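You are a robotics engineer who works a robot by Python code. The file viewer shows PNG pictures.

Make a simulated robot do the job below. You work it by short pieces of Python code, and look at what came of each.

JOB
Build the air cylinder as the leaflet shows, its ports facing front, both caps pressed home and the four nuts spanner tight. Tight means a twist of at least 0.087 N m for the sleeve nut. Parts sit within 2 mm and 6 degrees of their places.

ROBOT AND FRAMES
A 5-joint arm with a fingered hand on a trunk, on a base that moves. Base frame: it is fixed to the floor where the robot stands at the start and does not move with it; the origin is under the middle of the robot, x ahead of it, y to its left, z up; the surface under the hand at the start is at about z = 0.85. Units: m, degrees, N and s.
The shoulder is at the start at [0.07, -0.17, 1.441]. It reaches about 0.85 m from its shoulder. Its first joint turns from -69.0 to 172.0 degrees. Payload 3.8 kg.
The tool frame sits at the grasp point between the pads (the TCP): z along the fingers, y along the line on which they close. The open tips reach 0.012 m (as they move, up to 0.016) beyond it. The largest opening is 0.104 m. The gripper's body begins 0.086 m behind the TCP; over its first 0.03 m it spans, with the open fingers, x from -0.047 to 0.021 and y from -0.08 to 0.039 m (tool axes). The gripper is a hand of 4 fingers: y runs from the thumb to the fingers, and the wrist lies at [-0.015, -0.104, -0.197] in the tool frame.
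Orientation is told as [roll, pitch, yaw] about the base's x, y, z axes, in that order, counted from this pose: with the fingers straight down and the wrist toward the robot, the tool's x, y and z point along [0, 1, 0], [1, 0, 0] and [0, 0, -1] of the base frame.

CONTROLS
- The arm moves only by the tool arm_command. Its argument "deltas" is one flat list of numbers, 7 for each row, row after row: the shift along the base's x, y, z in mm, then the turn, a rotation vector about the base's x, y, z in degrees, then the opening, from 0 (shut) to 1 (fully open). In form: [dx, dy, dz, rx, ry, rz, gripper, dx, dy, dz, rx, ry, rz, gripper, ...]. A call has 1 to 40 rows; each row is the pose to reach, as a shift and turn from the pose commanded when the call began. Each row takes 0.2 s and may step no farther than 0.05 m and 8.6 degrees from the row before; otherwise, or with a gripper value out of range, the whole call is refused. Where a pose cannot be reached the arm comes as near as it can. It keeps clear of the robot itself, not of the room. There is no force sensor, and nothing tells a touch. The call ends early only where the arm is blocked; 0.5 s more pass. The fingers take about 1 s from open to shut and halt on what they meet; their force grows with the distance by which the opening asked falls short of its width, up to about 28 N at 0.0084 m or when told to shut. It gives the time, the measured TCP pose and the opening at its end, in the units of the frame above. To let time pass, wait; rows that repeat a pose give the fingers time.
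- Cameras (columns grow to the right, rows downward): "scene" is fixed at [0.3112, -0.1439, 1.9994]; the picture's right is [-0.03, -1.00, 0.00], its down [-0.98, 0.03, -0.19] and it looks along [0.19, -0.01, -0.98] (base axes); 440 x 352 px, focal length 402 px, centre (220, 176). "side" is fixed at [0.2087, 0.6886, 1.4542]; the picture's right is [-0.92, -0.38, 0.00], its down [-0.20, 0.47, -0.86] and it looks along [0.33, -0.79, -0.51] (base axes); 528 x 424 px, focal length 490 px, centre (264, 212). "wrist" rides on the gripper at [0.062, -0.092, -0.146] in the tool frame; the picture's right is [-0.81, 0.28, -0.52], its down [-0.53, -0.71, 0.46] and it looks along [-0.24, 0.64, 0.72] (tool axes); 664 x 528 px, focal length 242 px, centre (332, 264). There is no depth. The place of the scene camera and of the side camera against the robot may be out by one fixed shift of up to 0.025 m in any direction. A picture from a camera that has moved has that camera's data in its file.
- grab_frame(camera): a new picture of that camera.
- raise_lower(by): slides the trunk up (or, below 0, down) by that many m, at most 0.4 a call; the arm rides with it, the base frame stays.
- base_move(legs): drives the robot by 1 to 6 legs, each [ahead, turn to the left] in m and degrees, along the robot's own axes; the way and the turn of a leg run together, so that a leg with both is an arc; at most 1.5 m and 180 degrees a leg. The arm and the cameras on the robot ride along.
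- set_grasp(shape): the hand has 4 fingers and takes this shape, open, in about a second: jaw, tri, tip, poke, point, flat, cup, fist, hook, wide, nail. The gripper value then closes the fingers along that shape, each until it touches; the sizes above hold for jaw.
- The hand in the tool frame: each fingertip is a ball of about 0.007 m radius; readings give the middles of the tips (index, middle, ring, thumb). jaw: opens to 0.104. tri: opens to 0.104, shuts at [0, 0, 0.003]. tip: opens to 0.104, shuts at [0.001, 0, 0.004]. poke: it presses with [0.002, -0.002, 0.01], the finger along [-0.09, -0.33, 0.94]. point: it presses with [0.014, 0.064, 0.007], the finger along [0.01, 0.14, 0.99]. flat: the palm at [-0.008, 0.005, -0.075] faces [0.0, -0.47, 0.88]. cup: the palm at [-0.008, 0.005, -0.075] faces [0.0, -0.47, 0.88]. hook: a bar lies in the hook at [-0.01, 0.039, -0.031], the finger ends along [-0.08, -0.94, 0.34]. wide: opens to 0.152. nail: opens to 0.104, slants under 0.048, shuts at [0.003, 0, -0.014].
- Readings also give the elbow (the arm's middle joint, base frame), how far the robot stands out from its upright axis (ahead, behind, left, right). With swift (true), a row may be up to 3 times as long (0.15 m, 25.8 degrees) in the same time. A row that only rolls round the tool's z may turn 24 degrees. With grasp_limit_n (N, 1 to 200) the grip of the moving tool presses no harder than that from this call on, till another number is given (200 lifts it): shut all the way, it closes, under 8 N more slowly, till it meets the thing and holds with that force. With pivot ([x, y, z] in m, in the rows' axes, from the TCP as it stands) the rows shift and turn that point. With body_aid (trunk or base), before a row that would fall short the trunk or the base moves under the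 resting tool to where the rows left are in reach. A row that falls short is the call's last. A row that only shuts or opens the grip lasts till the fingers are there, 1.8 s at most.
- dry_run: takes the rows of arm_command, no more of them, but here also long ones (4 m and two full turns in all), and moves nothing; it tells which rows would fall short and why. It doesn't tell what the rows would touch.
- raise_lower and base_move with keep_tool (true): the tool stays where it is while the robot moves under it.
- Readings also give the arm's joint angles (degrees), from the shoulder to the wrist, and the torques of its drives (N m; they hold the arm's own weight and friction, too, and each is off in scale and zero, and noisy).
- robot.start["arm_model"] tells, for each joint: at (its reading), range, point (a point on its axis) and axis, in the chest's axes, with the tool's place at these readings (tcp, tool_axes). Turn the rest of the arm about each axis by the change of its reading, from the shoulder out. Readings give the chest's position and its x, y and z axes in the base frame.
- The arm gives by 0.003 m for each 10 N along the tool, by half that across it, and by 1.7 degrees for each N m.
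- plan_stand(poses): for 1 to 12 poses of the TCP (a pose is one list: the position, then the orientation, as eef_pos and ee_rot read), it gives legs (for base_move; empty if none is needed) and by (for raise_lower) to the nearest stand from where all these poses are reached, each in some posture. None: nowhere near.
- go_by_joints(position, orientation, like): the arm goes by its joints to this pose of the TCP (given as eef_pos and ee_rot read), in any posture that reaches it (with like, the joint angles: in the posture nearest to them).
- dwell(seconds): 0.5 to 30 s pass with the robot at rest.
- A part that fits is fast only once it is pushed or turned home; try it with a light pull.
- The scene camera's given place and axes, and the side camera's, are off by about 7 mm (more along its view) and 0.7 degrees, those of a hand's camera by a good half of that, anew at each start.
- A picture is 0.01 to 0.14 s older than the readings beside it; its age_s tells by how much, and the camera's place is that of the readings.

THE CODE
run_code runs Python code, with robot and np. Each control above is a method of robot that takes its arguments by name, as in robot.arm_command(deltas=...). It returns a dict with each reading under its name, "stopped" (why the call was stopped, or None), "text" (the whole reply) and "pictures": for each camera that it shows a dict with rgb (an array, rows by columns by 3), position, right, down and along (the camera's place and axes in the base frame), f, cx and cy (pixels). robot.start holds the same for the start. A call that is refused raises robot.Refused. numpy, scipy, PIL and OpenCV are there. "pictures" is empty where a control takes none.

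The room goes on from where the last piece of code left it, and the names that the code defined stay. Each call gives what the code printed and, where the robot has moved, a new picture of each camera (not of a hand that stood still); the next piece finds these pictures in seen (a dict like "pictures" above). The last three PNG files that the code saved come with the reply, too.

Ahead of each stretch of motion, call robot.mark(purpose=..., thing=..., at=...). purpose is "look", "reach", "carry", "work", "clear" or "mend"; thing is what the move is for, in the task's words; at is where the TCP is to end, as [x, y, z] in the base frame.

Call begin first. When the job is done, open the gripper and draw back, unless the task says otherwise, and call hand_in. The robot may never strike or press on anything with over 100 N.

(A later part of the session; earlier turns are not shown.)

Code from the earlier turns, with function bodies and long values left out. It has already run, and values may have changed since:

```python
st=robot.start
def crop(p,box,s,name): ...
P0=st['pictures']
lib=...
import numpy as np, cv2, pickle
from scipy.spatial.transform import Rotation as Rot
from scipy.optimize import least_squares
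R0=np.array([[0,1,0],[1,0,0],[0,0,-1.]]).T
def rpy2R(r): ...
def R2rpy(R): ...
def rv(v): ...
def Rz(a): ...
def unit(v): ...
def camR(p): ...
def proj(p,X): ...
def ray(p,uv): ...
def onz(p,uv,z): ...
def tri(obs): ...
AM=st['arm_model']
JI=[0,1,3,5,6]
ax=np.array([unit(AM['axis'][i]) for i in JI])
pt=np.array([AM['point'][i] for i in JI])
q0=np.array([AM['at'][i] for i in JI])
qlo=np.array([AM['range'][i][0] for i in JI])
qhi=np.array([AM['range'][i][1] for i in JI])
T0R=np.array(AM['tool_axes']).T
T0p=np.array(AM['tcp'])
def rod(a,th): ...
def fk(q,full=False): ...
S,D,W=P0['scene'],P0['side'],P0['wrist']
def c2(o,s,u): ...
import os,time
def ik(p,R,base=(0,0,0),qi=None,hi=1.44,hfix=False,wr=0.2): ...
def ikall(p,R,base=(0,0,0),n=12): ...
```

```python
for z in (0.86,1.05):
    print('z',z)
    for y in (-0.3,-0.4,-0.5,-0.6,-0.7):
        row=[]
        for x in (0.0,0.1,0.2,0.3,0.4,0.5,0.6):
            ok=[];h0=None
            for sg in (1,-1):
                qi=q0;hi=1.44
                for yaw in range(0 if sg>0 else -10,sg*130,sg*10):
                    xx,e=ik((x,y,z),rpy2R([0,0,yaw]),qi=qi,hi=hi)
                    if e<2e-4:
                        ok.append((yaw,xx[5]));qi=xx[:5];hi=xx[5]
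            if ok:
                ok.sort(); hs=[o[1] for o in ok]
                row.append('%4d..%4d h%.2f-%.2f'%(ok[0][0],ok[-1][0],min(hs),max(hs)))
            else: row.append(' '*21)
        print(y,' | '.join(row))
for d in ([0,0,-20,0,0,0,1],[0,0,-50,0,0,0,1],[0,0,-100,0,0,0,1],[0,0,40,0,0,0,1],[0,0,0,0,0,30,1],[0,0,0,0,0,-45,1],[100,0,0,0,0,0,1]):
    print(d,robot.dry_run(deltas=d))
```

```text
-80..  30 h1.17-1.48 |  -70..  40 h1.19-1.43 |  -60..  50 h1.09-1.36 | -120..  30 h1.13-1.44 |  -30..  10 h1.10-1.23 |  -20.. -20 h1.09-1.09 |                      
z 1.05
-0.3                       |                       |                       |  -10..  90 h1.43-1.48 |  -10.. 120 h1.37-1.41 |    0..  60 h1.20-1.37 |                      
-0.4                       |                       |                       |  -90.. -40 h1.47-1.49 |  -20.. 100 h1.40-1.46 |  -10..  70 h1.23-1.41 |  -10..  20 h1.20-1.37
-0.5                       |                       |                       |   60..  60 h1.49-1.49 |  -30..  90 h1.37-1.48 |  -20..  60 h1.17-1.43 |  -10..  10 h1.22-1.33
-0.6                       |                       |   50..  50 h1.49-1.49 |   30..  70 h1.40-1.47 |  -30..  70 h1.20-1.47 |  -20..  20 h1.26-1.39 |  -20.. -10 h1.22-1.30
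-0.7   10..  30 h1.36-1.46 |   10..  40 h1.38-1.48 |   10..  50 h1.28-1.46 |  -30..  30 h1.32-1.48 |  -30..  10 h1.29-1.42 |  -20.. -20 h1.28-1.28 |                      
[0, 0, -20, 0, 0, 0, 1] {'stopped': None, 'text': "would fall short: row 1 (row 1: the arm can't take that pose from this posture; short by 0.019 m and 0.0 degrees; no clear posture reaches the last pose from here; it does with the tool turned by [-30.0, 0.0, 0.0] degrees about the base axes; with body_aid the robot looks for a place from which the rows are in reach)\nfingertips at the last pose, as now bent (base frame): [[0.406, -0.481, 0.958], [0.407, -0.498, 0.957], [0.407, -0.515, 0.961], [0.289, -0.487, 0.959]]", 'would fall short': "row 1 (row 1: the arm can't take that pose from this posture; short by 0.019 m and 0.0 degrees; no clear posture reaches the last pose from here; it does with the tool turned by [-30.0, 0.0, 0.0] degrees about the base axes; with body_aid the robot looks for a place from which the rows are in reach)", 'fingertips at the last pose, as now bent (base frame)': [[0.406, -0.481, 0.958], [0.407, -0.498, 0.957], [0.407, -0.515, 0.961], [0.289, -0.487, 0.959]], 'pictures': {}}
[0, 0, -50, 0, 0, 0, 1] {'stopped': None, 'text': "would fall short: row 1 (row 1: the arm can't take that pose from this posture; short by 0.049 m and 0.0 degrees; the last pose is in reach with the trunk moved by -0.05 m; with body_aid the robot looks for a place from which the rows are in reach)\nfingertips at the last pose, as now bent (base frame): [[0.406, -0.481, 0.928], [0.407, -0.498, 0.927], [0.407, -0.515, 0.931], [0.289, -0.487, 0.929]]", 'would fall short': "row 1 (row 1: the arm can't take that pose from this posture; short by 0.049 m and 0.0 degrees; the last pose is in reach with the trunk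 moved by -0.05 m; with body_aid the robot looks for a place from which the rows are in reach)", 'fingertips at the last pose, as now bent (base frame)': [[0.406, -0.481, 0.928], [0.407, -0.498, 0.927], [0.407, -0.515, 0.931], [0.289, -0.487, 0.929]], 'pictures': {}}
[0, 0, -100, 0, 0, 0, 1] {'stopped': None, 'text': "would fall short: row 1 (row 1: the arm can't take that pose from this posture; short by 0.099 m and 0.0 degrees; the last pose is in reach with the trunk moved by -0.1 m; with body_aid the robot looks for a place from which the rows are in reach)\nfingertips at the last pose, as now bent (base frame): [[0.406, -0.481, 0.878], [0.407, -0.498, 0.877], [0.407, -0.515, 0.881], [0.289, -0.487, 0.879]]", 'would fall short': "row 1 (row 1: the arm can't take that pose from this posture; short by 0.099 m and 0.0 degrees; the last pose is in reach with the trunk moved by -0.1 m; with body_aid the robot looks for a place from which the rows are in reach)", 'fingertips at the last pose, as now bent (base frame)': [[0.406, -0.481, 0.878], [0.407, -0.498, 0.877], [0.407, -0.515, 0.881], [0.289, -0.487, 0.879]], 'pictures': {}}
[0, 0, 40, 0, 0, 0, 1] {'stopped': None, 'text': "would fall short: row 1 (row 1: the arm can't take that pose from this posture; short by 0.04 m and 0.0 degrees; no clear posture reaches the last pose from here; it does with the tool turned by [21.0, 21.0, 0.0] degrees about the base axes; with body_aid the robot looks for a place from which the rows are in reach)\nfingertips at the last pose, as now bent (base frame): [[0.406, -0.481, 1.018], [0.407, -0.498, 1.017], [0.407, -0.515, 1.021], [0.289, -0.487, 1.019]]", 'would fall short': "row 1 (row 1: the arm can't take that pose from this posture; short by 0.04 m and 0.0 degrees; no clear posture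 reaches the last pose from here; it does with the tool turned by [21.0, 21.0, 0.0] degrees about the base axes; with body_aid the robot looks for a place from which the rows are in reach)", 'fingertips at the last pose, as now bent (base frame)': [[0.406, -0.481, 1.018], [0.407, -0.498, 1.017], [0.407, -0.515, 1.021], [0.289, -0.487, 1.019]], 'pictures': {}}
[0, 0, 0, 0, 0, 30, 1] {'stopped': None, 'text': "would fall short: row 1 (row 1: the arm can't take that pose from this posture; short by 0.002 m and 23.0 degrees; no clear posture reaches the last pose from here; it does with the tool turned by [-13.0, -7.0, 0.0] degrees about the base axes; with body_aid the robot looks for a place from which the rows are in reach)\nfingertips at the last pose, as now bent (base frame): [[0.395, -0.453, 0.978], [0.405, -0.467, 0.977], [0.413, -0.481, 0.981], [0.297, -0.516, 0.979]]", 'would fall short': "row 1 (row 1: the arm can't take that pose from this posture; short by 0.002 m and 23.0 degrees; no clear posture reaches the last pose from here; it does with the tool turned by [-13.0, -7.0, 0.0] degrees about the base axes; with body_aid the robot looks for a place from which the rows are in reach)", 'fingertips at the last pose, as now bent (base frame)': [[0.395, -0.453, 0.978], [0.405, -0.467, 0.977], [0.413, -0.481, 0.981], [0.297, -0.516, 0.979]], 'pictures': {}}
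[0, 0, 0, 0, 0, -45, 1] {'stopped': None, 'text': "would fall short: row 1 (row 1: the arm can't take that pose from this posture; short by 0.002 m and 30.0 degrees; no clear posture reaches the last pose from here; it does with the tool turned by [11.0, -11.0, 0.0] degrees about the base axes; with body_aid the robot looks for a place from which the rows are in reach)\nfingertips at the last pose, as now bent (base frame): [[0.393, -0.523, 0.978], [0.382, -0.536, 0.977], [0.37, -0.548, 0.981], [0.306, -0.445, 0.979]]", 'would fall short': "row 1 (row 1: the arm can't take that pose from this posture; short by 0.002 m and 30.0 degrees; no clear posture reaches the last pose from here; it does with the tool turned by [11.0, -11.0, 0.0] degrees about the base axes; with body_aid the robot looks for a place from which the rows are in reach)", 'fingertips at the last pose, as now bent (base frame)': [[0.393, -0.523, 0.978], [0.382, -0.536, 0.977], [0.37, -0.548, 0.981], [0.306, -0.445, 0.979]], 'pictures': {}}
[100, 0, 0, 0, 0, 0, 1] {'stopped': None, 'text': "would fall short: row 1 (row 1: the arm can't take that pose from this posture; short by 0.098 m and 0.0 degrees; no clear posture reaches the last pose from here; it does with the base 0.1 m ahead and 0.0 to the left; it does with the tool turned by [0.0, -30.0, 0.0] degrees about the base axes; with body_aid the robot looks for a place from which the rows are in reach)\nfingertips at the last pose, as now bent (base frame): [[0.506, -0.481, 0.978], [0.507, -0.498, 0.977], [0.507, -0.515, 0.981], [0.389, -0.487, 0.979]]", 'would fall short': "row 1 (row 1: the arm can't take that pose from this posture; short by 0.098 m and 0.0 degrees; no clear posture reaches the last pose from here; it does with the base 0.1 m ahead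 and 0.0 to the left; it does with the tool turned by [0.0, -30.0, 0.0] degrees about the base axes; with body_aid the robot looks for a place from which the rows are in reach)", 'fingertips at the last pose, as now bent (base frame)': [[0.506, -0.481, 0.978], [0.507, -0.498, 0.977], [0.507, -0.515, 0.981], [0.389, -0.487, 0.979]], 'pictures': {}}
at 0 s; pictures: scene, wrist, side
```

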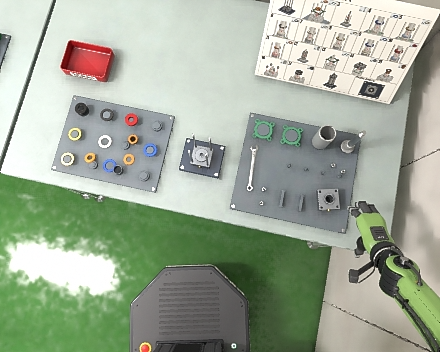

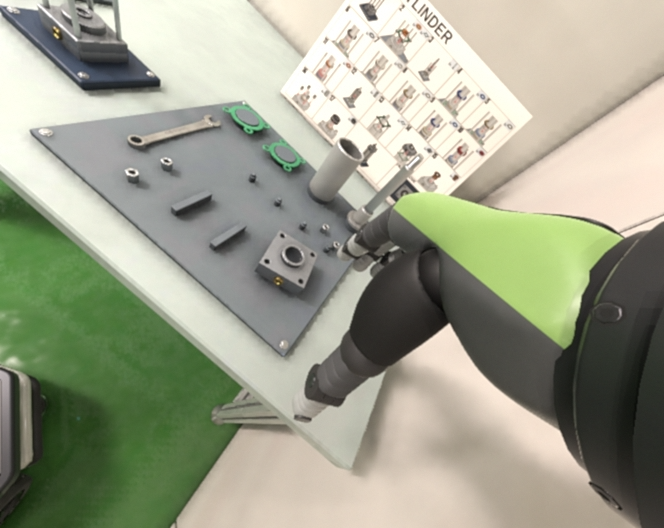

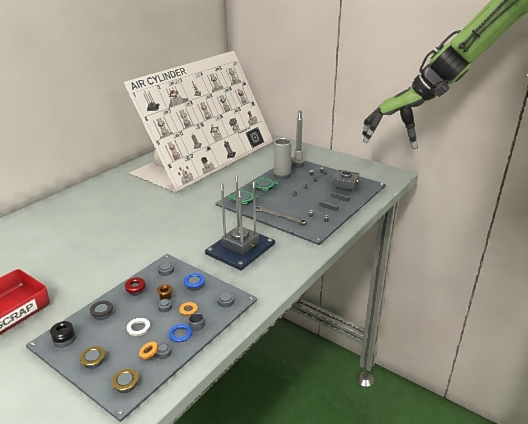

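```python
print('wall',onz(S,(325,250),0),onz(S,(318,351),0), onz(D,(395,355),0), onz(D,(527,412),0))
print('edge',onz(S,(0,172),0.84),onz(S,(200,216),0.84),onz(S,(350,249),0.84))
LBL=tri([(S,c2((240,0),6,(90,447))),(D,c2((115,40),7,(430,1065))),(W,c2((270,0),5,(50,458)))]);print(LBL)
LBR=tri([(S,c2((240,0),6,(900,625))),(D,c2((115,40),7,(1108,710)))]);print(LBR)
LTR=tri([(S,c2((240,0),6,(1205,58))),(D,c2((115,40),7,(832,75))),(W,c2((270,0),5,(1315,582)))]);print(LTR)
parts={}
for n,a,b in [('black',(288,166),(232,483)),('dark',(468,209),(448,376)),('red',(638,243),(633,243)),('brassA',(243,344),(399,634)),('brassB',(192,518),(580,762)),('white',(454,395),(651,473)),('bush',(650,379),(794,268)),('blueP',(771,455),(959,221)),('blueT',(488,564),(883,508)),('orgT',(622,520),(927,373)),('orgL',(350,510),(707,603)),('LT_FL',(99,577),(551,946)),('LT_FR',(793,726),(1270,318)),('LT_BR',(917,231),(806,88)),('LT_BL',(245,94),(70,570))]:
    X,r=tri([(S,c2((40,85),7,a)),(D,c2((20,240),5.5,b))]);parts[n]=X;print(n,X,np.round(np.abs(r).max(),1))
for n,a,b in [('g1',(348,238),(338,675)),('g2',(572,286),(482,585)),('nutB',(350,713),(813,778)),('nutC',(905,520),(818,495)),('nutD',(985,572),(886,478)),('spRing',(237,705),(757,851)),('spOpen',(275,385),(440,762))]:
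    X,r=tri([(S,c2((220,100),8,a)),(D,c2((195,100),7,b))]);parts[n]=X;print(n,X,np.round(np.abs(r).max(),1))
crop(P0['side'],(345,20,500,165),8,'a.png')
crop(P0['scene'],(335,190,440,320),8,'b.png')
```

```text
wall [ 0.3152 -0.6583  0.    ] [-0.1473 -0.5883  0.    ] [ 0.2565 -0.7533  0.    ] [-0.2066 -0.6679  0.    ]
edge [0.5684 0.4968 0.84  ] [ 0.4208 -0.0895  0.84  ] [ 0.3141 -0.5134  0.84  ]
(array([ 0.8492, -0.2614,  0.8472]), [array([-2.1428,  0.1636]), array([ 0.3929, -1.293 ]), array([1.4283, 2.3194])])
(array([ 0.7426, -0.6739,  0.8431]), [array([-0.0135, -0.0476]), array([0.0453, 0.0121])])
(array([ 0.8837, -0.7041,  1.1126]), [array([ 0.7681, -0.848 ]), array([ 1.1607, -1.6753]), array([-4.8758,  1.2582])])
black [0.7513 0.2579 0.8645] 1.8
dark [0.7331 0.1836 0.8526] 1.1
red [0.7132 0.1091 0.8583] 0.8
brassA [0.6761 0.2781 0.8512] 1.2
brassB [0.6001 0.2963 0.8508] 0.7
white [0.6521 0.1893 0.845 ] 0.7
bush [0.652  0.1025 0.8618] 0.8
blueP [0.6182 0.0523 0.8556] 0.3
blueT [0.5777 0.1733 0.8437] 0.4
orgT [0.5944 0.1166 0.8466] 0.4
orgL [0.6024 0.231  0.8481] 0.8
LT_FL [0.5794 0.3402 0.8364] 0.9
LT_FR [0.5036 0.0446 0.8434] 0.3
LT_BR [ 0.7196 -0.0081  0.844 ] 0.5
LT_BL [0.7951 0.2871 0.8382] 1.8
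g1 [ 0.6689 -0.2837  0.8575] 0.1
g2 [ 0.6472 -0.3652  0.859 ] 0.0
nutB [ 0.4894 -0.2752  0.8606] 0.4
nutC [ 0.5534 -0.4797  0.8626] 0.4
nutD [ 0.5338 -0.5073  0.8612] 0.4
spRing [ 0.4951 -0.2353  0.853 ] 0.3
spOpen [ 0.6163 -0.2548  0.8488] 0.2
at 0 s; pictures: a.png, b.png
```

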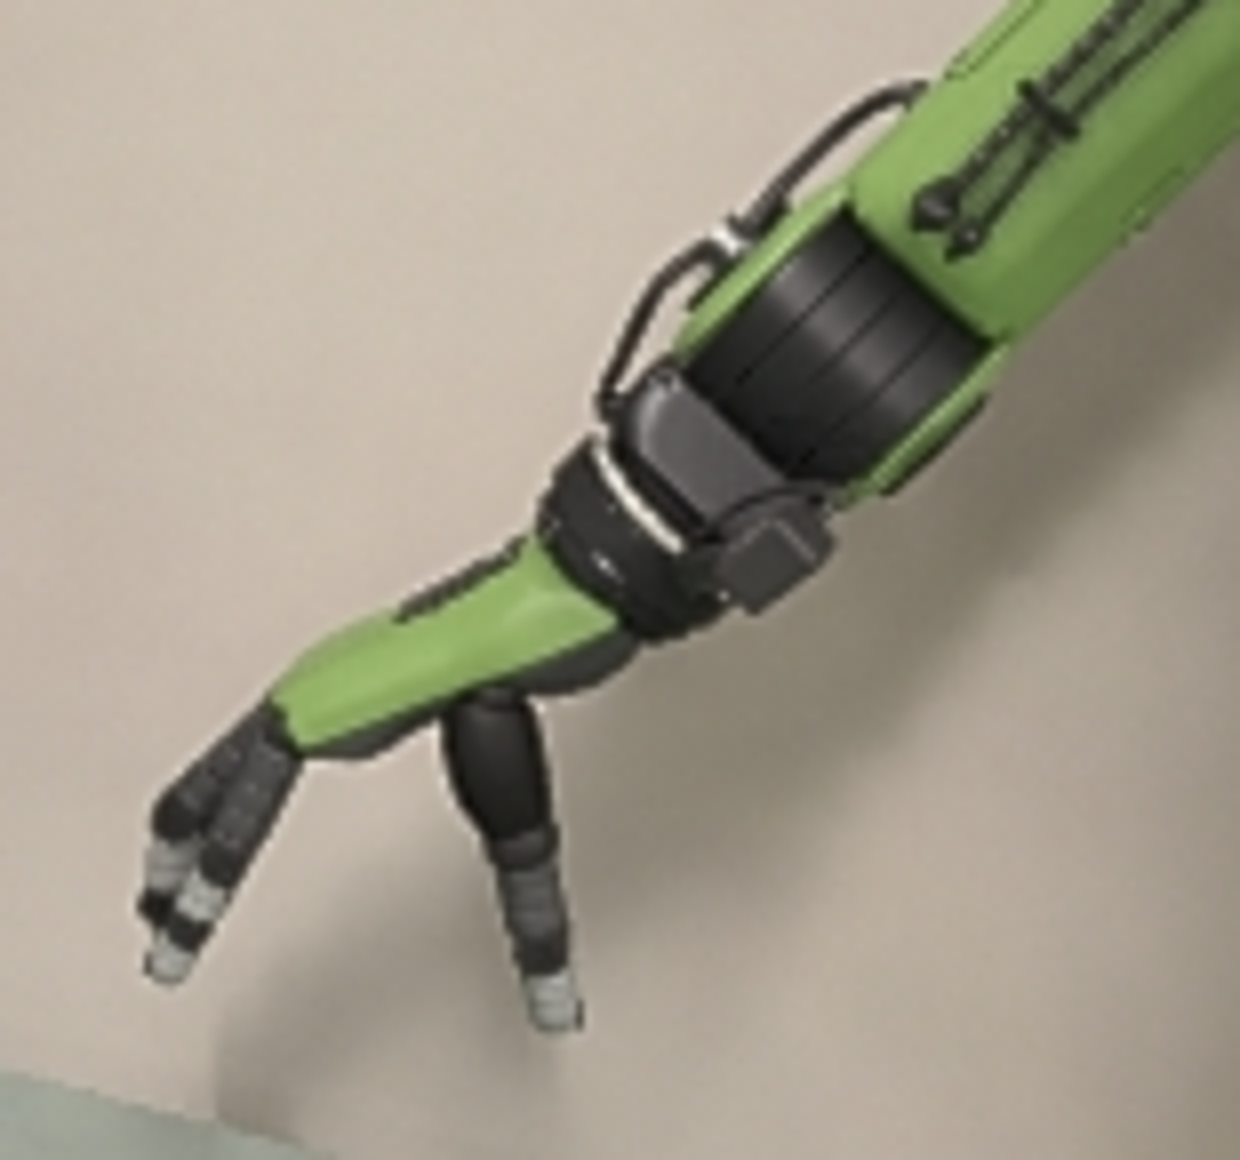

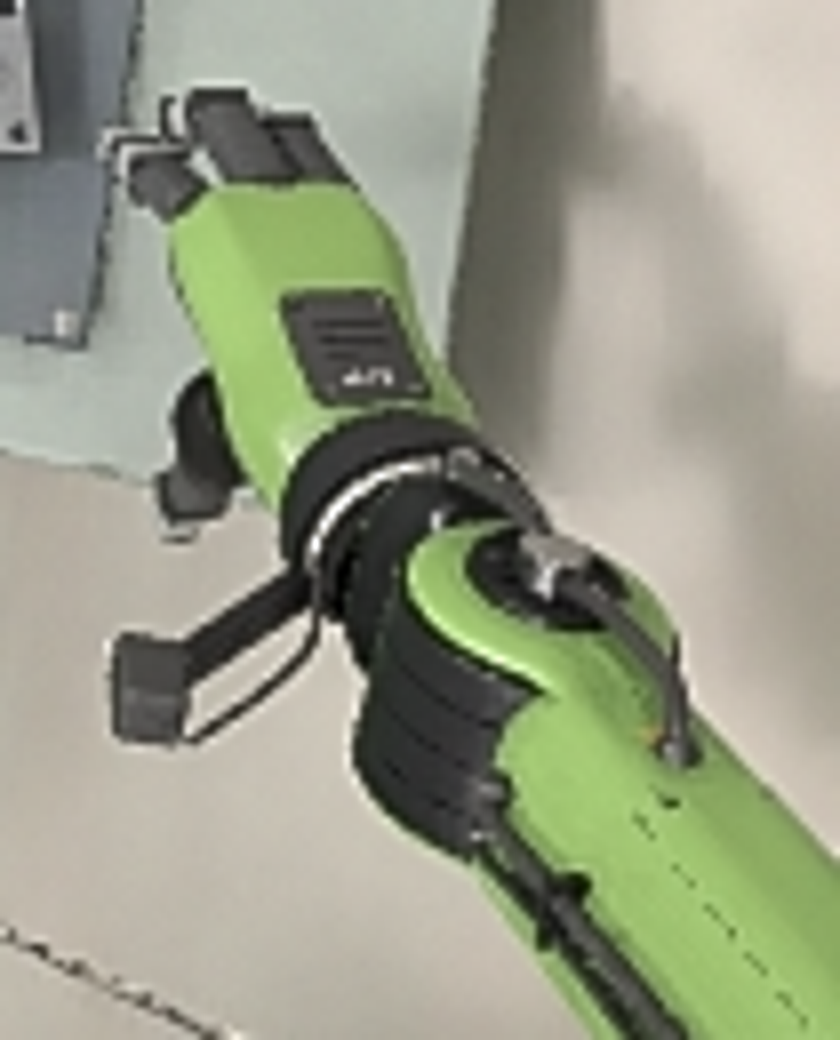

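```python
def scan(p,rpy,C,ths=range(-30,100,5)):
    R=rpy2R(rpy);out=[]
    for th in ths:
        for qi,hi in ((q0,1.35),([0,30,60,0,60],1.3),([-30,60,70,30,60],1.3),([20,15,50,-20,30],1.35)):
            x,e=ik(p,R,(C[0],C[1],th),np.array(qi,float),hi)
            if e<2e-4 and x[5]>1.0 and x[0]<100: out.append((th,x));break
    return out
def show(o): return ' '.join('%d:%.2f'%(t,x[5]) for t,x in o) 
C=(0.1,0.0)
F0=(0.5915,-0.099)
t=time.time()
for nm,p,rs in [('fix hi',(*F0,1.04),[(0,0,-14),(0,0,76),(45,0,-14),(45,0,76),(25,0,76)]),('fix lo',(*F0,0.88),[(45,0,-14),(45,0,76)]),('g1',(0.669,-0.284,0.858),[(0,0,-14),(0,0,76),(45,0,-14),(45,0,76)]),('rod',(0.606,-0.52,1.0),[(0,0,0),(0,0,20),(45,0,0)]),('cap',(0.452,-0.454,0.87),[(0,0,2),(0,0,92),(25,0,2),(25,0,92)])]:
    for r in rs: print(nm,r,show(scan(p,r,C)))
print(time.time()-t)
```

```text
fix hi (0, 0, -14) 25:1.41 30:1.46
fix hi (0, 0, 76) 15:1.19 20:1.33 25:1.39 30:1.43 35:1.47
fix hi (45, 0, -14) 15:1.26 20:1.34 25:1.44
fix hi (45, 0, 76) 30:1.26 35:1.33 40:1.37 45:1.40 50:1.42 55:1.44 60:1.46 65:1.47 70:1.47 75:1.48 80:1.48 85:1.48 90:1.48 95:1.46
fix hi (25, 0, 76) 25:1.31 30:1.37 35:1.42 40:1.45 45:1.47
fix lo (45, 0, -14) 15:1.10 20:1.18 25:1.28 30:1.38
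fix lo (45, 0, 76) 30:1.10 35:1.17 40:1.21 45:1.24 50:1.26 55:1.28 60:1.30 65:1.31 70:1.31 75:1.32 80:1.32 85:1.32 90:1.32 95:1.30
g1 (0, 0, -14) -10:1.37 40:1.35 45:1.39
g1 (0, 0, 76) 10:1.00 15:1.13 20:1.19 25:1.23 30:1.26 35:1.29 40:1.31 45:1.32 50:1.34 55:1.35 60:1.36 65:1.36 70:1.35 75:1.34
g1 (45, 0, -14) 5:1.04 10:1.12 15:1.19 20:1.25 25:1.30 30:1.35 35:1.39 40:1.42 45:1.44 50:1.44
g1 (45, 0, 76) 
rod (0, 0, 0) -15:1.13 -10:1.23 -5:1.29 0:1.33 5:1.37 10:1.40 15:1.43 20:1.45 25:1.48
rod (0, 0, 20) -10:1.07 -5:1.22 0:1.29 5:1.33 10:1.37 15:1.40 20:1.43 25:1.45 30:1.47 35:1.48 45:1.48
rod (45, 0, 0) 10:1.19 15:1.24 20:1.26 25:1.27 30:1.24
cap (0, 0, 2) -25:1.08 -20:1.16 -15:1.21 -10:1.25 -5:1.29 0:1.32 5:1.36 10:1.39 15:1.43 20:1.47
cap (0, 0, 92) -15:1.10 -10:1.19 -5:1.23
cap (25, 0, 2) -20:1.08 -15:1.16 -10:1.22 -5:1.26 0:1.30 5:1.33 10:1.35 15:1.38 20:1.40 25:1.42 30:1.44 35:1.45 40:1.45
cap (25, 0, 92) 
85.38483786582947
at 0 s; pictures: none, as the robot has not moved
```

```python
lib1 = r'''
SH=np.array([0.07,-0.1691,0.0001]); Wt=T0R.T@(pt[3]-T0p); rt=T0R.T@ax[4]
_n=ax[2]; _a=-ax[1]; _u=unit(np.cross(_a,_n)); _u*=np.sign(-_u[1])
_E=np.array([(pt[2]-SH)@_u,(pt[2]-SH)@_a]); _F=np.array([(pt[3]-pt[2])@_u,(pt[3]-pt[2])@_a])
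_lE=np.linalg.norm(_E);_lF=np.linalg.norm(_F);_aE=np.arctan2(_E[1],_E[0]);_aF=np.arctan2(_F[1],_F[0])
_r0=np.arctan2(ax[4]@_a,ax[4]@_u); _nt=T0R.T@_n
def wrap(a): return (a+180)%360-180
def aik(p,R,br=0):
    """p (N,3) in chest frame, R (N,3,3). returns q (N,5), out-of-plane residual (deg), valid"""
    p=np.atleast_2d(p); R=np.broadcast_to(R,(len(p),3,3))
    d=p+R@Wt-SH; r=R@rt
    with np.errstate(invalid='ignore'):
        g=np.arccos(((d*d).sum(1)-_lE**2-_lF**2)/(2*_lE*_lF))+_aE
        q4=q0[2]+np.degrees(g-_aF); L1=_E[0]+_lF*np.cos(g); L2=_E[1]+_lF*np.sin(g)
        q2=np.arcsin(-d[:,1]/L1)
    if br: q2=np.pi-q2
    q1=np.arctan2(d[:,0],-d[:,2])-np.arctan2(L2,L1*np.cos(q2))
    z=0*q1; u0=np.stack([np.sin(q1),z,-np.cos(q1)],1); a=np.stack([np.cos(q1),z,np.sin(q1)],1); Y=np.array([0,1.,0])
    u=np.cos(q2)[:,None]*u0-np.sin(q2)[:,None]*Y; n=-(np.sin(q2)[:,None]*u0+np.cos(q2)[:,None]*Y)
    res=np.degrees(np.arcsin(np.clip((n*r).sum(1),-1,1)))
    q6=q0[3]+np.degrees(np.arctan2((r*a).sum(1),(r*u).sum(1))-_r0)-(q4-q0[2])
    nn=R@_nt; q7=q0[4]+np.degrees(np.arctan2((np.cross(n,nn)*r).sum(1),(n*nn).sum(1)))
    q=np.stack([wrap(np.degrees(q1)),np.degrees(q2),q4,wrap(q6),wrap(q7)],1)
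    ok=np.all((q>=qlo)&(q<=qhi),1)
    return q,res,ok
def roots(fam,ss):
    """fam(s array)->(p chest,R chest). returns list of (s,q)"""
    ss=np.asarray(ss,float); p,R=fam(ss); out=[]
    for br in (0,1):
        q,res,ok=aik(p,R,br)
        for i in np.where((res[:-1]*res[1:]<=0)&(ok[:-1]|ok[1:]))[0]:
            s2=np.linspace(ss[i],ss[i+1],21); q2,r2,o2=aik(*fam(s2),br); j=np.where(r2[:-1]*r2[1:]<=0)[0]
            if not len(j): continue
            j=j[0]; w=r2[j]/(r2[j]-r2[j+1]+1e-15)
            if o2[j] and o2[j+1]: out.append((s2[j]+w*(s2[j+1]-s2[j]),q2[j]+w*(q2[j+1]-q2[j])))
    return out
def solve_h(p,R,base):
    Rb=Rz(base[2]); pb=Rb.T@(np.array(p,float)-[base[0],base[1],0]); Rt=Rb.T@R
    return [o for o in roots(lambda s:(pb-s[:,None]*[0,0,1.],Rt),np.arange(0.9,1.49,0.004)) if o[1][0]<100]
def elbow_w(q,base,h):
    E=fk(q,True)[2][2][0]; return Rz(base[2])@E+[base[0],base[1],h]
'''
exec(lib1); open('lib1.py','w').write(lib1)
rng=np.random.default_rng(1)
for k in range(4):
    q=rng.uniform(qlo*0.8+10,qhi*0.6); p,R=fk(q); print(q,aik(p,R)[:2])
def scan(p,rpy,C,ths=range(-30,100,5)):
    R=rpy2R(rpy);return ' '.join('%d:%s'%(th,'/'.join('%.2f'%h for h,q in o)) for th in ths for o in [solve_h(p,R,(C[0],C[1],th))] if o)
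t=time.time()
for C in [(0.0,0),(0.1,0),(0.15,0.1)]:
  print(C)
  for nm,p,rs in [('fix hi',(*F0,1.04),[(0,0,-14),(0,0,76),(45,0,-14),(45,0,76)]),('g1',(0.669,-0.284,0.858),[(0,0,-14),(0,0,76),(45,0,-14),(45,0,76)])]:
    for r in rs: print(' ',nm,r,scan(p,r,C))
print(time.time()-t)
```

```text
[ 31.3118  83.4148  22.3831  61.2461 -55.6293] (array([[ 32.5473,  83.2125,  22.0882,  61.4048, -55.9837]]), array([-1.1954]))
[  18.4977   71.5561   42.2081    0.9886 -121.2394] (array([[  18.5517,   71.5659,   42.1635,    1.0236, -121.2822]]), array([-0.0309]))
[ 66.3087  43.5846  36.2639  37.0527 -57.6226] (array([[ 66.3972,  43.5719,  36.1394,  37.126 , -57.6635]]), array([-0.0642]))
[ 22.8665   4.5484  41.7529 -51.2783 -67.0581] (array([[ 22.8321,   4.566 ,  41.8063, -51.2962, -67.0624]]), array([-0.0011]))
(0.0, 0)
  fix hi (0, 0, -14) 20:1.33 25:1.46
  fix hi (0, 0, 76) 25:0.94/1.29 30:1.36 35:1.41 40:1.45
  fix hi (45, 0, -14) 20:1.25 30:1.39 35:1.48
  fix hi (45, 0, 76) 40:1.03/1.19 45:1.27 50:1.31 60:1.36 65:1.37 70:1.37 75:1.37
  g1 (0, 0, -14) -5:0.90/1.37 60:1.37 65:1.40 70:1.42 75:1.44 80:1.44
  g1 (0, 0, 76) 25:1.03 30:1.11 35:1.16 40:1.19 55:1.23 60:1.22
  g1 (45, 0, -14) 15:1.03 20:1.11 30:1.23 35:1.27 40:1.31 45:1.34 50:1.36
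  g1 (45, 0, 76) 
(0.1, 0)
  fix hi (0, 0, -14) 25:1.41 30:1.46
  fix hi (0, 0, 76) 15:1.11/1.19 20:1.33 25:1.39 30:1.43 35:1.47
  fix hi (45, 0, -14) 15:1.26 20:1.34 25:1.44
  fix hi (45, 0, 76) 30:1.00/1.26 35:0.92/1.33 40:1.37 45:1.40 55:1.44 60:1.46 65:1.47 70:1.47 75:1.48 80:1.48 85:1.48 90:1.48
  g1 (0, 0, -14) -10:1.36 40:1.35 45:1.39
  g1 (0, 0, 76) 10:1.00 15:1.13 20:1.19 25:1.23 30:1.26 45:1.32 50:1.34 55:1.35 60:1.36 65:1.36 70:1.35
  g1 (45, 0, -14) 5:1.04 10:1.12 15:1.19 20:1.25 25:1.30 30:1.35 35:1.39 40:1.42 45:1.44
  g1 (45, 0, 76) 
(0.15, 0.1)
  fix hi (0, 0, -14) 5:1.44 30:1.46
  fix hi (0, 0, 76) 5:1.04/1.28 10:0.92/1.37 15:1.42 20:1.45 25:1.48
  fix hi (45, 0, -14) -5:0.97/1.15 0:1.26 10:1.40 15:1.46
  fix hi (45, 0, 76) 20:0.99/1.29 25:0.92/1.35 30:1.38 35:1.41
  g1 (0, 0, -14) 0:1.23 5:1.25 10:1.27 15:1.29 20:1.31 30:1.37 35:1.41 40:1.48
  g1 (0, 0, 76) 5:1.08 10:1.16 15:1.20 20:1.24 25:1.26 35:1.30 40:1.31 45:1.32 50:1.32 55:1.32 60:1.31
  g1 (45, 0, -14) -5:0.96 0:1.08 10:1.21 15:1.26 20:1.30 25:1.34 30:1.37 35:1.39 40:1.39
  g1 (45, 0, 76) 
1.398021936416626
at 0 s; pictures: none, as the robot has not moved
```

```python
lib2 = r'''
CAMp=np.array([0.062,-0.092,-0.146])
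class G: pass
def upd(r,tag=None):
    G.r=r; G.p=np.array(r['eef_pos']); G.R=rpy2R(r['ee_rot']); G.w=r['width']
    G.cp=np.array(r['chest position']); u,s,vt=np.linalg.svd(np.array(r['chest axes']).T); G.cR=u@vt
    G.base=np.array(r['robot x, y, heading']); G.h=G.cp[2]; G.qr=np.array(r['joint angles'])[JI]
    G.tips=np.array(r['fingertips']); G.tq=np.array(r['joint torques'])[JI]
    if r.get('pictures'): G.pics=r['pictures']
    G.log.append(dict(t=r['time'],p=G.p,R=G.R,cp=G.cp,cR=G.cR,base=G.base,qr=G.qr,q=G.q.copy(),w=G.w,tips=G.tips,tq=G.tq,tag=tag,shape=r['shape']))
    if r.get('stopped'): print('STOPPED:',r['stopped'])
def fkw(q,cp=None,cR=None):
    p,R=fk(q); cp=G.cp if cp is None else cp; cR=G.cR if cR is None else cR
    return cp+cR@p,cR@R
def rep(s=''):
    pm,Rm=fkw(G.q)
    print(s,'t%.1f'%G.r['time'],'p',G.p,'rpy',np.round(R2rpy(G.R),1),'w%.4f'%G.w,'h%.4f'%G.h,'base',G.base,'| meas-model mm',np.round((G.p-pm)*1e3,1),'deg',np.round(np.degrees(Rot.from_matrix(G.R@Rm.T).as_rotvec()),1))
def softik(p,R,qi=None,wt=(1,1,1),cp=None,cR=None,wp=(1,1,1),off=None,frame=None):
    """orientation weights wt (per deg, vs mm) about world axes (or given frame)"""
    qi=G.q if qi is None else np.array(qi,float); off=np.zeros(3) if off is None else np.array(off); Fr=np.eye(3) if frame is None else frame
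    def f(q):
        pp,RR=fkw(q,cp,cR)
        return np.r_[(pp+RR@off-p)*1e3*np.array(wp),np.array(wt)*(Fr.T@np.degrees(Rot.from_matrix(RR@R.T).as_rotvec())),1e-3*(q-qi)]
    s=least_squares(f,np.clip(qi,qlo+1e-3,qhi-1e-3),bounds=(qlo,qhi),x_scale=1.0); return s.x
def path_rows(qs,mm=35,deg=6,ease=True):
    qs=np.array([G.q]+[np.array(q,float) for q in qs])
    if len(qs)>2:
        from scipy.interpolate import PchipInterpolator
        d=np.r_[0,np.cumsum(np.linalg.norm(np.diff(qs,axis=0),axis=1)+1e-6)]; Q=PchipInterpolator(d,qs)(np.linspace(0,d[-1],120))
    else: Q=np.linspace(qs[0],qs[1],60)
    PR=[fk(q) for q in Q]
    ds=[max(np.linalg.norm(a[0]-b[0])*1e3/mm,np.degrees(np.arccos(np.clip((np.trace(a[1].T@b[1])-1)/2,-1,1)))/deg,np.abs(qa-qb).max()/12,1e-9) for a,b,qa,qb in zip(PR[:-1],PR[1:],Q[:-1],Q[1:])]
    s=np.r_[0,np.cumsum(ds)]; L=s[-1]
    n=max(1,int(np.ceil(L)))
    if ease and L>1.0:
        n=int(np.ceil(L+1.3)); v=np.ones(n); v[0]=v[-1]=0.4
        if n>4: v[1]=v[-2]=0.85
    else: v=np.ones(n)
    u=np.cumsum(v)/v.sum()*L
    return np.array([[np.interp(x,s,Q[:,j]) for j in range(5)] for x in u])
def send(Q,g=None,dry=False,**kw):
    p0,R0_=fkw(G.q); g=G.g if g is None else g
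    gs=g if np.ndim(g) else np.linspace(G.g,g,len(Q)+1)[1:]
    D=[]
    for q,gg in zip(Q,gs):
        p,R=fkw(q); D+=list((p-p0)*1e3)+list(np.degrees(Rot.from_matrix(R@R0_.T).as_rotvec()))+[float(gg)]
    D=[float(x) for x in D]
    if dry: return robot.dry_run(deltas=D)['text']
    r=robot.arm_command(deltas=D,**kw); G.q=np.array(Q[-1]); G.g=float(gs[-1]); upd(r); return r
def arm(qs,g=None,mm=35,deg=6,dry=False,**kw):
    if np.ndim(qs)==1: qs=[qs]
    return send(path_rows(qs,mm,deg),g,dry,**kw)
def grip(g,n=None):
    kw={} if n is None else dict(grasp_limit_n=n)
    r=robot.arm_command(deltas=[0,0,0,0,0,0,float(g)],**kw); G.g=g; upd(r)
def trunk(by): upd(robot.raise_lower(by=float(by)))
def drive(legs): upd(robot.base_move(legs=[[float(a),float(b)] for a,b in legs]))
def shape(s): upd(robot.set_grasp(shape=s)); G.g=1.0
def mark(p,t,at): robot.mark(purpose=p,thing=t,at=[float(x) for x in at])
def snap(name,cams=('wrist','side','scene')):
    o={}
    for c in cams:
        r=robot.grab_frame(camera=c); o[c]=r['pictures'][c]
    o['p']=G.p.copy();o['R']=G.R.copy();o['tips']=G.tips.copy();o['q']=G.q.copy();o['cp']=G.cp.copy();o['cR']=G.cR.copy();o['w']=G.w
    SN[name]=o; pickle.dump(o,open('snap_%s.pkl'%name,'wb')); return o
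def wcam(p,R):
    return dict(position=p+R@CAMp,right=R@CAMR[:,0],down=R@CAMR[:,1],along=R@CAMR[:,2],f=242.2,cx=332.,cy=264.)
'''
exec(lib2); open('lib2.py','w').write(lib2)
G.log=[];G.q=q0.copy();G.g=1.0;SN={};upd(st);rep()
CAMR=G.R.T@camR(W); print(G.R.T@(W['position']-G.p),CAMR)
SN['s0']=dict(wrist=W,side=D,scene=S,p=G.p.copy(),R=G.R.copy(),tips=G.tips.copy())
LC=np.array([LBL[0],LBR[0],LTR[0],LBL[0]+LTR[0]-LBR[0]]);print(LC)
for tgt,r in [((0.58,-0.47,1.08),(0,-20,0)),((0.6,-0.45,1.08),(10,-25,-10)),((0.6,-0.5,1.08),(15,-25,0)),((0.6,-0.42,1.08),(10,-20,-20))]:
    q=softik(np.array(tgt),rpy2R(r),wt=(.05,.05,.05)); p,R=fkw(q); c=wcam(p+[0.1,0,0],R)
    print(q,p,R2rpy(R),'elbow',elbow_w(q,(0.1,0,0),G.h),'\n',np.round(proj(c,LC)).tolist())
```

```text
t0.0 p [ 0.348  -0.4865  0.9813] rpy [ 0.1  0.  -0.1] w0.1033 h1.4417 base [ 0.0003  0.0026 -0.    ] | meas-model mm [-0.5 -0.8 -0.2] deg [ 0.1 -0.  -0.1]
[ 0.0621 -0.0925 -0.145 ] [[-0.8084 -0.5354 -0.2446]
 [ 0.276  -0.7118  0.6458]
 [-0.5199  0.4546  0.7232]]
[[ 0.8492 -0.2614  0.8472]
 [ 0.7426 -0.6739  0.8431]
 [ 0.8837 -0.7041  1.1126]
 [ 0.9903 -0.2916  1.1166]]
[ -0.1061  44.0357  90.1022 -22.4998  39.5744] [ 0.58 -0.47  1.08] [ -8.0812 -36.6239  -9.2829] elbow [ 0.1992 -0.4052  1.1977] 
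 [[11.0, 281.0], [310.0, 451.0], [399.0, 288.0], [207.0, 111.0]]
[  3.117   40.1123  87.6462 -20.8051  46.7721] [ 0.6  -0.45  1.08] [  6.3271 -38.2801 -20.3844] elbow [ 0.2137 -0.3879  1.1841] 
 [[32.0, 360.0], [359.0, 460.0], [414.0, 279.0], [186.0, 144.0]]
[ 3.9911 43.9088 73.8649  0.3489 51.7661] [ 0.6  -0.5   1.08] [ 10.598  -45.0616 -19.4808] elbow [ 0.2166 -0.4046  1.1998] 
 [[-42.0, 383.0], [347.0, 497.0], [397.0, 284.0], [153.0, 158.0]]
[  7.5375  34.4861  94.6564 -43.1179  43.1321] [ 0.6  -0.42  1.08] [  5.4767 -28.8787 -27.441 ] elbow [ 0.2361 -0.3614  1.1682] 
 [[71.0, 344.0], [363.0, 408.0], [419.0, 253.0], [185.0, 113.0]]
at 0 s; pictures: none, as the robot has not moved
```

```python
Ln=unit(np.cross(LC[1]-LC[0],LC[3]-LC[0])); Ln*=-np.sign(Ln[0]); print(Ln)
LG=np.array([LC[0]+a*(LC[1]-LC[0])+b*(LC[3]-LC[0]) for a in (0.02,0.5,0.98) for b in (0.02,0.45,0.88)])
def cost(q,h,bx):
    p,R=fk(q); p=p+[bx,0,h]; c=wcam(p,R); uv=proj(c,LG)
    if ((LG-c['position'])@c['along']).min()<0.05: return 1e3
    pen=np.maximum(0,10-uv).sum()+np.maximum(0,uv[:,0]-654).sum()+np.maximum(0,uv[:,1]-518).sum()
    hid=np.minimum(np.minimum(uv[:,1]-(185+0.12*np.maximum(0,uv[:,0]-400)),(uv[:,0]-320)),(uv[:,0]-400)+(uv[:,1]-180))
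    pen+=np.maximum(0,hid).sum()
    tips=p+np.array([[0,.06,.01],[0,-.06,.01]])@R.T
    pen+=1e3*(max(0,1.07-tips[:,2].min())+max(0,0.07-((tips-LC[0])@Ln).min())+max(0,-0.50-elbow_w(q,(bx,0,0),h)[1]))
    sc=np.minimum(np.linalg.norm(proj(c,LG+0.01*unit(LC[1]-LC[0]))-uv,axis=1),np.linalg.norm(proj(c,LG+0.01*unit(LC[3]-LC[0]))-uv,axis=1))
    return pen*0.1-sc.min()-0.5*sc.mean()
from scipy.optimize import minimize
for bx in (0.1,0.15):
  for qi in ([0,44,90,-22,40],[20,25,90,-60,20],[-30,70,90,-10,70]):
    s=minimize(lambda q:cost(np.clip(q,qlo+3,qhi-3),G.h,bx),qi,method='Nelder-Mead',options=dict(maxfev=700,initial_simplex=np.r_[[qi],qi+np.eye(5)*12]))
    q=np.clip(s.x,qlo+3,qhi-3);p,R=fk(q);p=p+[bx,0,G.h];c=wcam(p,R);print(bx,round(s.fun,1),q.round(0),p,R2rpy(R).round(0),np.round(proj(c,LC)).tolist())
print(cost(q0,G.h,0))
```

```text
[-0.8548  0.2164  0.4718]
0.1 -9.7 [-6. 65. 88. -8. 13.] [ 0.6673 -0.5671  1.1764] [-58. -21.  34.] [[1.0, -1.0], [18.0, 397.0], [289.0, 333.0], [276.0, 88.0]]
0.1 -9.6 [  3.  42. 110. -35. -12.] [ 0.6913 -0.4111  1.189 ] [-61. -21.  34.] [[1.0, 134.0], [8.0, 529.0], [278.0, 417.0], [274.0, 178.0]]
0.1 -8.2 [-23.  76.  82.  -3.  92.] [ 0.5996 -0.5852  1.109 ] [ 11. -27. -22.] [[7.0, 286.0], [288.0, 375.0], [348.0, 220.0], [103.0, 97.0]]
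0.15 -9.6 [-17.  77.  97. -12.  44.] [ 0.6969 -0.5212  1.1773] [-38. -26.  25.] [[3.0, 160.0], [120.0, 490.0], [335.0, 365.0], [251.0, 129.0]]
0.15 -10.6 [ -4.  55.  93. -15.   0.] [ 0.7226 -0.5187  1.1437] [-59. -19.  34.] [[-0.0, -3.0], [-0.0, 465.0], [305.0, 375.0], [305.0, 104.0]]
0.15 -10.0 [-27. 103.  85.  -4.  53.] [ 0.7151 -0.6066  1.2562] [-48. -10.  31.] [[3.0, 2.0], [11.0, 348.0], [267.0, 319.0], [262.0, 55.0]]
11.860161106229299
at 0 s; pictures: none, as the robot has not moved
```

```python
mark('reach','green gasket',(0.669,-0.284,0.86))
shape('tip'); rep(); print(G.tips)
o=snap('s1')
crop(o['side'],(345,70,455,165),10,'a.png')
crop(o['wrist'],(280,170,560,440),4,'b.png')
```

```text
t0.9 p [ 0.348  -0.4865  0.9813] rpy [ 0.1  0.  -0.1] w0.1033 h1.4417 base [ 0.0003  0.0026 -0.    ] | meas-model mm [-0.5 -0.8 -0.2] deg [ 0.1 -0.  -0.1]
[[ 0.0001  0.0574  0.0038]
 [-0.0087 -0.0038 -0.043 ]
 [-0.024  -0.0074 -0.0489]
 [-0.0002 -0.0592  0.0024]]
at 1 s; pictures: scene, wrist, side, a.png, b.png
```

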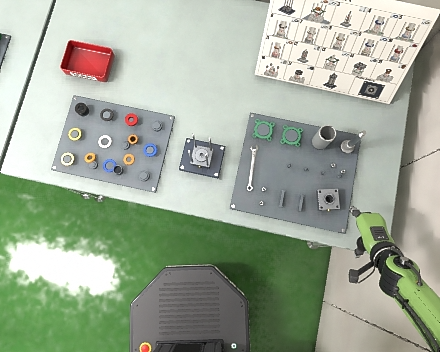

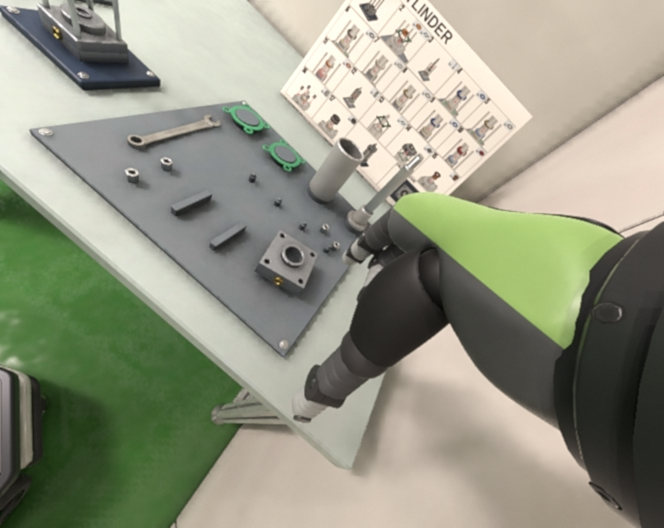

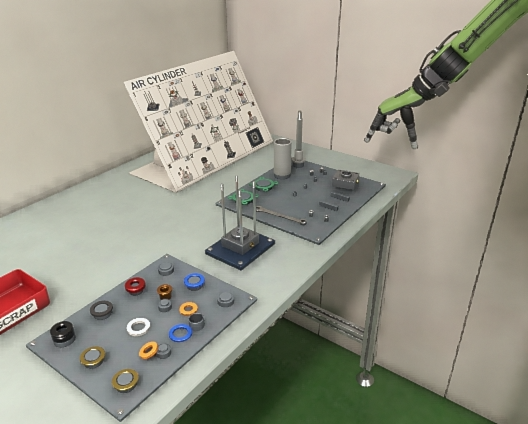

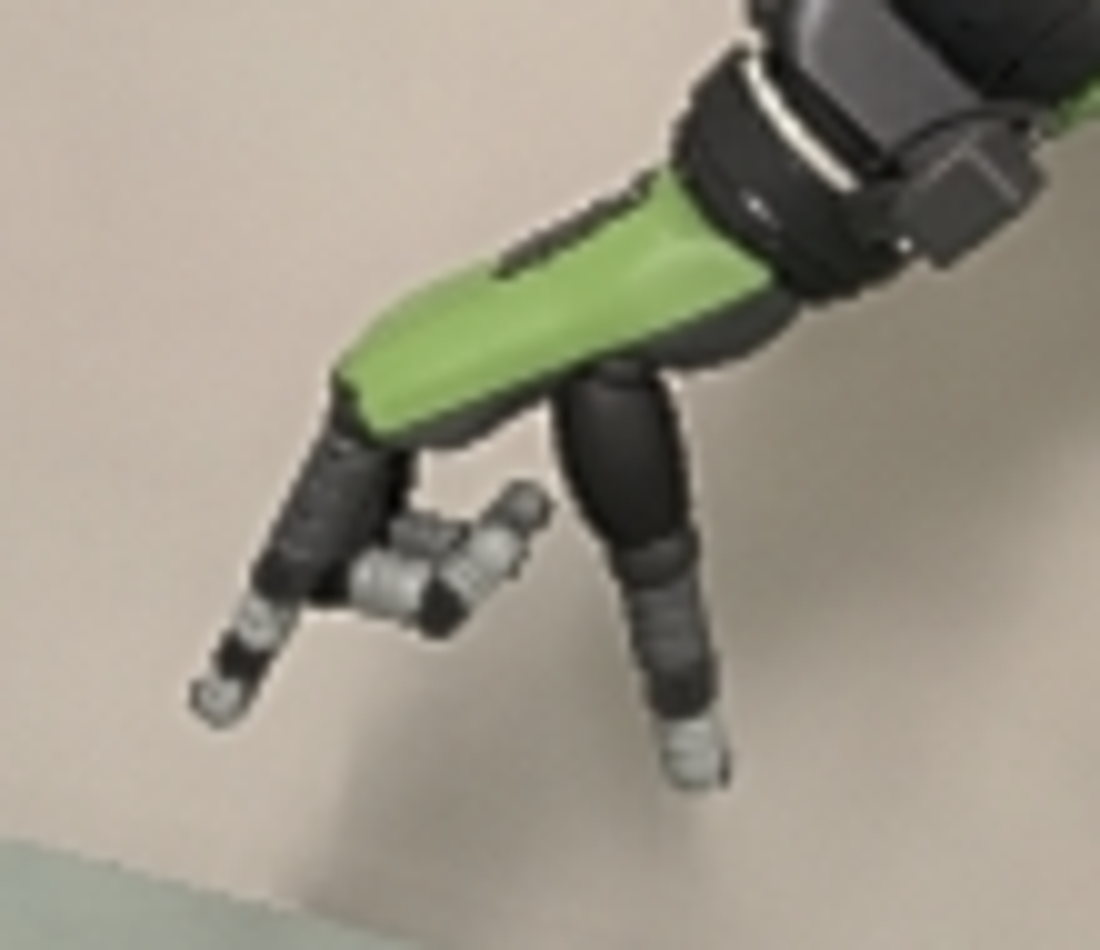

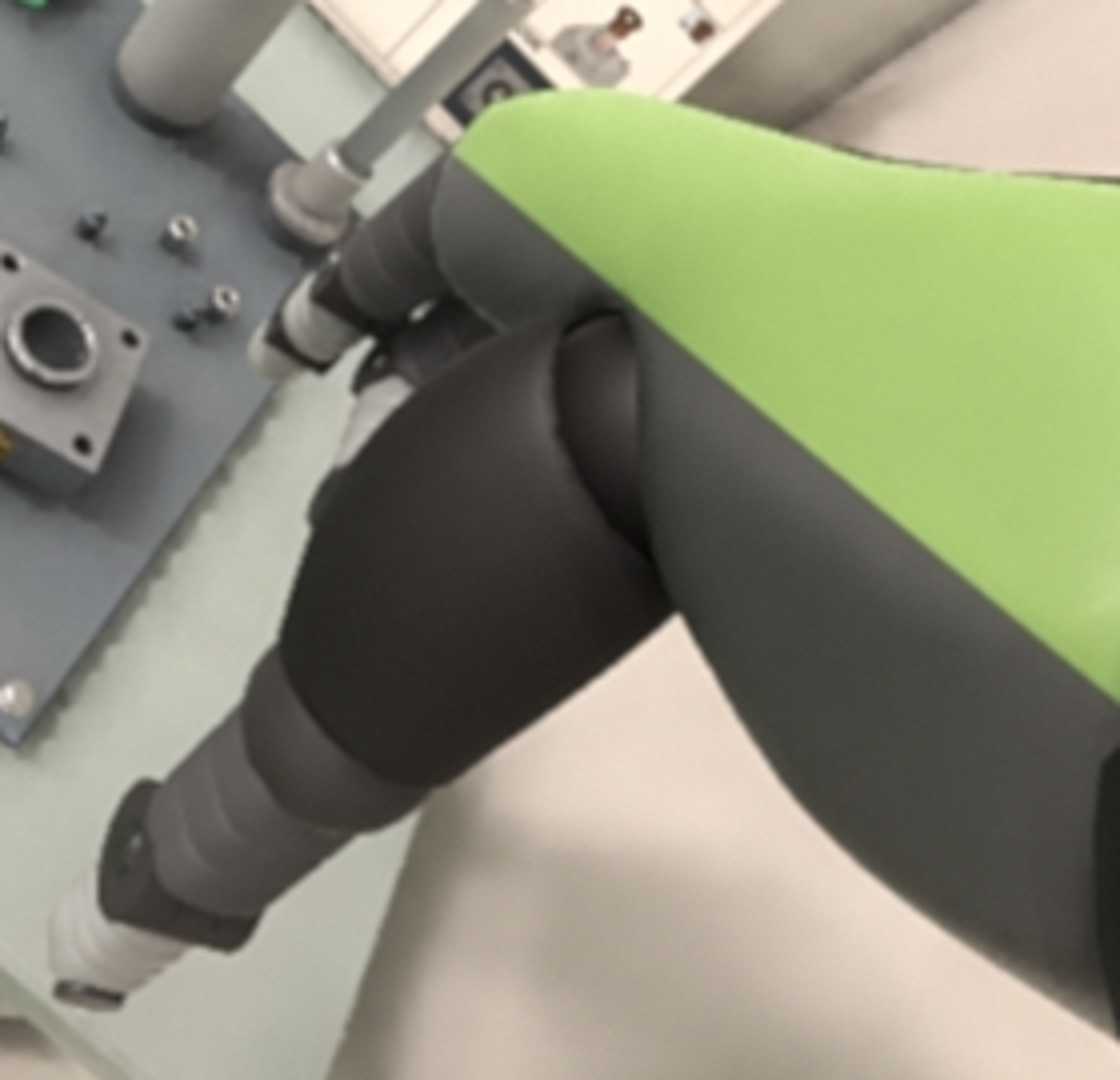

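```python
sd=o['side']
Tw=G.p+G.tips@G.R.T
pu=(proj(sd,Tw)-[345,70])*10; print(pu)
obs=np.array([[218,697],[525,505],[0,0],[695,757]]); dd=((obs-pu)[[0,1,3]]); print(dd)
dm=dd.mean(0)
def ontool(cam,uv,x,p=None,R=None):
    p=G.p if p is None else p;R=G.R if R is None else R
    d=R.T@ray(cam,uv);o_=R.T@(cam['position']-p);return o_+d*(x-o_[0])/d[0]
for n,u,x in [('idx tip',(218,697),0),('idx DIP',(243,657),0.002),('idx PIP',(280,578),.005),('idx MCP',(352,425),.012),('mid PIP',(325,578),-.01),('mid DIP',(440,607),-.009),('mid tip',(525,505),-.009),('th tip',(695,757),0),('th IP',(682,690),0),('th MCP',(660,560),0),('th base',(610,375),0),('palm',(440,448),0),('palm2',(550,395),0),('heel',(720,368),0)]:
    print(n,np.round(ontool(sd,c2((345,70),10,np.array(u)-dm),x)*1e3,1))
print(proj(o['wrist'],Tw), (proj(o['wrist'],Tw)-[280,170])*4)
```

```text
[[253.6014 684.7922]
 [530.3321 530.7129]
 [558.867  489.7053]
 [727.3375 749.4206]]
[[-35.6014  12.2078]
 [ -5.3321 -25.7129]
 [-32.3375   7.5794]]
idx tip [ 0.  59.8  8.1]
idx DIP [ 2.  54.4 -4.3]
idx PIP [  5.   47.2 -27.5]
idx MCP [ 12.   33.4 -71.1]
mid PIP [-10.   38.5 -23.5]
mid DIP [ -9.    9.3 -20.5]
mid tip [ -9.   -7.5 -49.5]
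th tip [  0.  -57.8   5.1]
th IP [  0.  -52.1 -11.6]
th MCP [  0.  -41.9 -43.6]
th base [  0.  -23.6 -87.3]
palm [  0.   13.5 -64.1]
palm2 [  0.  -10.5 -80.7]
heel [  0.  -48.3 -92.3]
[[347.5609 257.4299]
 [378.7963 298.3373]
 [403.7367 312.4372]
 [303.1449 393.3113]] [[270.2435 349.7198]
 [395.1853 513.3493]
 [494.9467 569.749 ]
 [ 92.5797 893.2453]]
at 1 s; pictures: none, as the robot has not moved
```

```python
for C in [(0.0,0),(0.1,0),(0.15,0.05)]:
  print(C)
  for nm,p,rs in [('fix hi',(*F0,1.03),[(-30,0,-14),(-30,0,76),(-55,0,76),(-55,0,31),(-55,0,121)]),('g1',(0.669,-0.284,0.858),[(-30,0,-14),(-30,0,76),(-55,0,76)])]:
    for r in rs: print(' ',nm,r,scan(p,r,C,range(-20,61,5)))
```

```text
(0.0, 0)
  fix hi (-30, 0, -14) 45:1.39 50:1.48
  fix hi (-30, 0, 76) 20:1.23 25:1.31 30:1.36 35:1.41 40:1.46
  fix hi (-55, 0, 76) 20:1.16 25:1.24 30:1.36
  fix hi (-55, 0, 31) 40:1.22 45:1.29 50:1.34
  fix hi (-55, 0, 121) 20:1.03/1.16 25:1.29 30:1.36 35:1.41 40:1.45
  g1 (-30, 0, -14) 25:1.01/1.14 30:1.26 35:1.33 40:1.37 45:1.41 50:1.44 55:1.47 60:1.48
  g1 (-30, 0, 76) 15:1.03 20:1.12 25:1.18 35:1.27 40:1.30 45:1.34 50:1.36 55:1.38 60:1.39
  g1 (-55, 0, 76) 15:1.04 25:1.21 30:1.29 35:1.35 40:1.40 45:1.43
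(0.1, 0)
  fix hi (-30, 0, -14) 
  fix hi (-30, 0, 76) 15:1.23 20:1.30 25:1.36 35:1.47
  fix hi (-55, 0, 76) 25:1.44
  fix hi (-55, 0, 31) 
  fix hi (-55, 0, 121) 15:0.95/1.26 30:1.43 35:1.47
  g1 (-30, 0, -14) 20:1.15 25:1.24 30:1.30 35:1.35 40:1.38 45:1.41 50:1.44 55:1.46 60:1.47
  g1 (-30, 0, 76) 5:1.03 10:1.13 15:1.19 25:1.29 30:1.32 35:1.36 40:1.39 45:1.43 50:1.45 55:1.47 60:1.48
  g1 (-55, 0, 76) 5:1.03 15:1.21 20:1.29 25:1.36 30:1.42 35:1.47
(0.15, 0.05)
  fix hi (-30, 0, -14) 50:1.46
  fix hi (-30, 0, 76) 5:1.19 10:1.29 15:1.35 25:1.45
  fix hi (-55, 0, 76) 15:1.35 20:1.48
  fix hi (-55, 0, 31) 
  fix hi (-55, 0, 121) 5:1.01/1.23 10:0.92/1.32 20:1.41 25:1.45 30:1.48
  g1 (-30, 0, -14) 15:1.21 20:1.27 25:1.31 30:1.35 35:1.37 40:1.39 45:1.41 50:1.42 55:1.43 60:1.44
  g1 (-30, 0, 76) 0:1.08 5:1.16 10:1.22 20:1.30 25:1.34 30:1.37 35:1.40 40:1.43 45:1.45 50:1.47 55:1.48
  g1 (-55, 0, 76) -5:0.94 0:1.09 5:1.17 10:1.24 15:1.30 20:1.36 25:1.41 30:1.46 35:1.49
at 1 s; pictures: none, as the robot has not moved
```

```python
qL=np.array([-21,73,83,-5,86.]); p,R=fkw(qL); c=wcam(p+[0.11,0,0],R); print(p,R2rpy(R),np.round(proj(c,LC)).tolist(),elbow_w(qL,(0.11,0,0),G.h))
print(arm(qL,0.68,dry=True)[:200])
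mark('reach','green gasket',(0.669,-0.284,0.86))
arm(qL,0.68); rep(); print(G.qr,G.tips)
snap('s2')
drive([[0.11,0]]); rep(); o=snap('s3')
crop(o['wrist'],(0,80,380,400),3.6,'a.png')
```

```text
[ 0.5029 -0.5759  1.1018] [  8.4871 -28.4835 -19.9833] [[-0.0, 280.0], [290.0, 382.0], [356.0, 225.0], [112.0, 91.0]] [ 0.1721 -0.4939  1.3386]
every row is in reach
fingertips at the last pose, as now bent (base frame): [[0.552, -0.594, 1.126], [0.476, -0.584, 1.136], [0.465, -0.598, 1.139], [0.455, -0.559, 1.071]]
 t3.2 p [ 0.5019 -0.5776  1.0998] rpy [  8.5 -28.4 -20. ] w0.0710 h1.4396 base [ 0.0003  0.0026 -0.    ] | meas-model mm [ 0.3 -1.4  0.1] deg [ 0.   0.1 -0. ]
[-21.1  73.1  83.2  -5.3  86.2] [[ 0.0002  0.0421  0.0043]
 [-0.0088 -0.0039 -0.047 ]
 [-0.0248 -0.0067 -0.0549]
 [-0.0005 -0.0422  0.0029]]
 t4.5 p [ 0.6106 -0.5774  1.1022] rpy [  8.5 -28.5 -20. ] w0.0712 h1.4410 base [ 0.1095 -0.0027 -0.1   ] | meas-model mm [-1.  -0.7 -0.3] deg [0.  0.1 0. ]
at 5 s; pictures: scene, wrist, side, a.png
```

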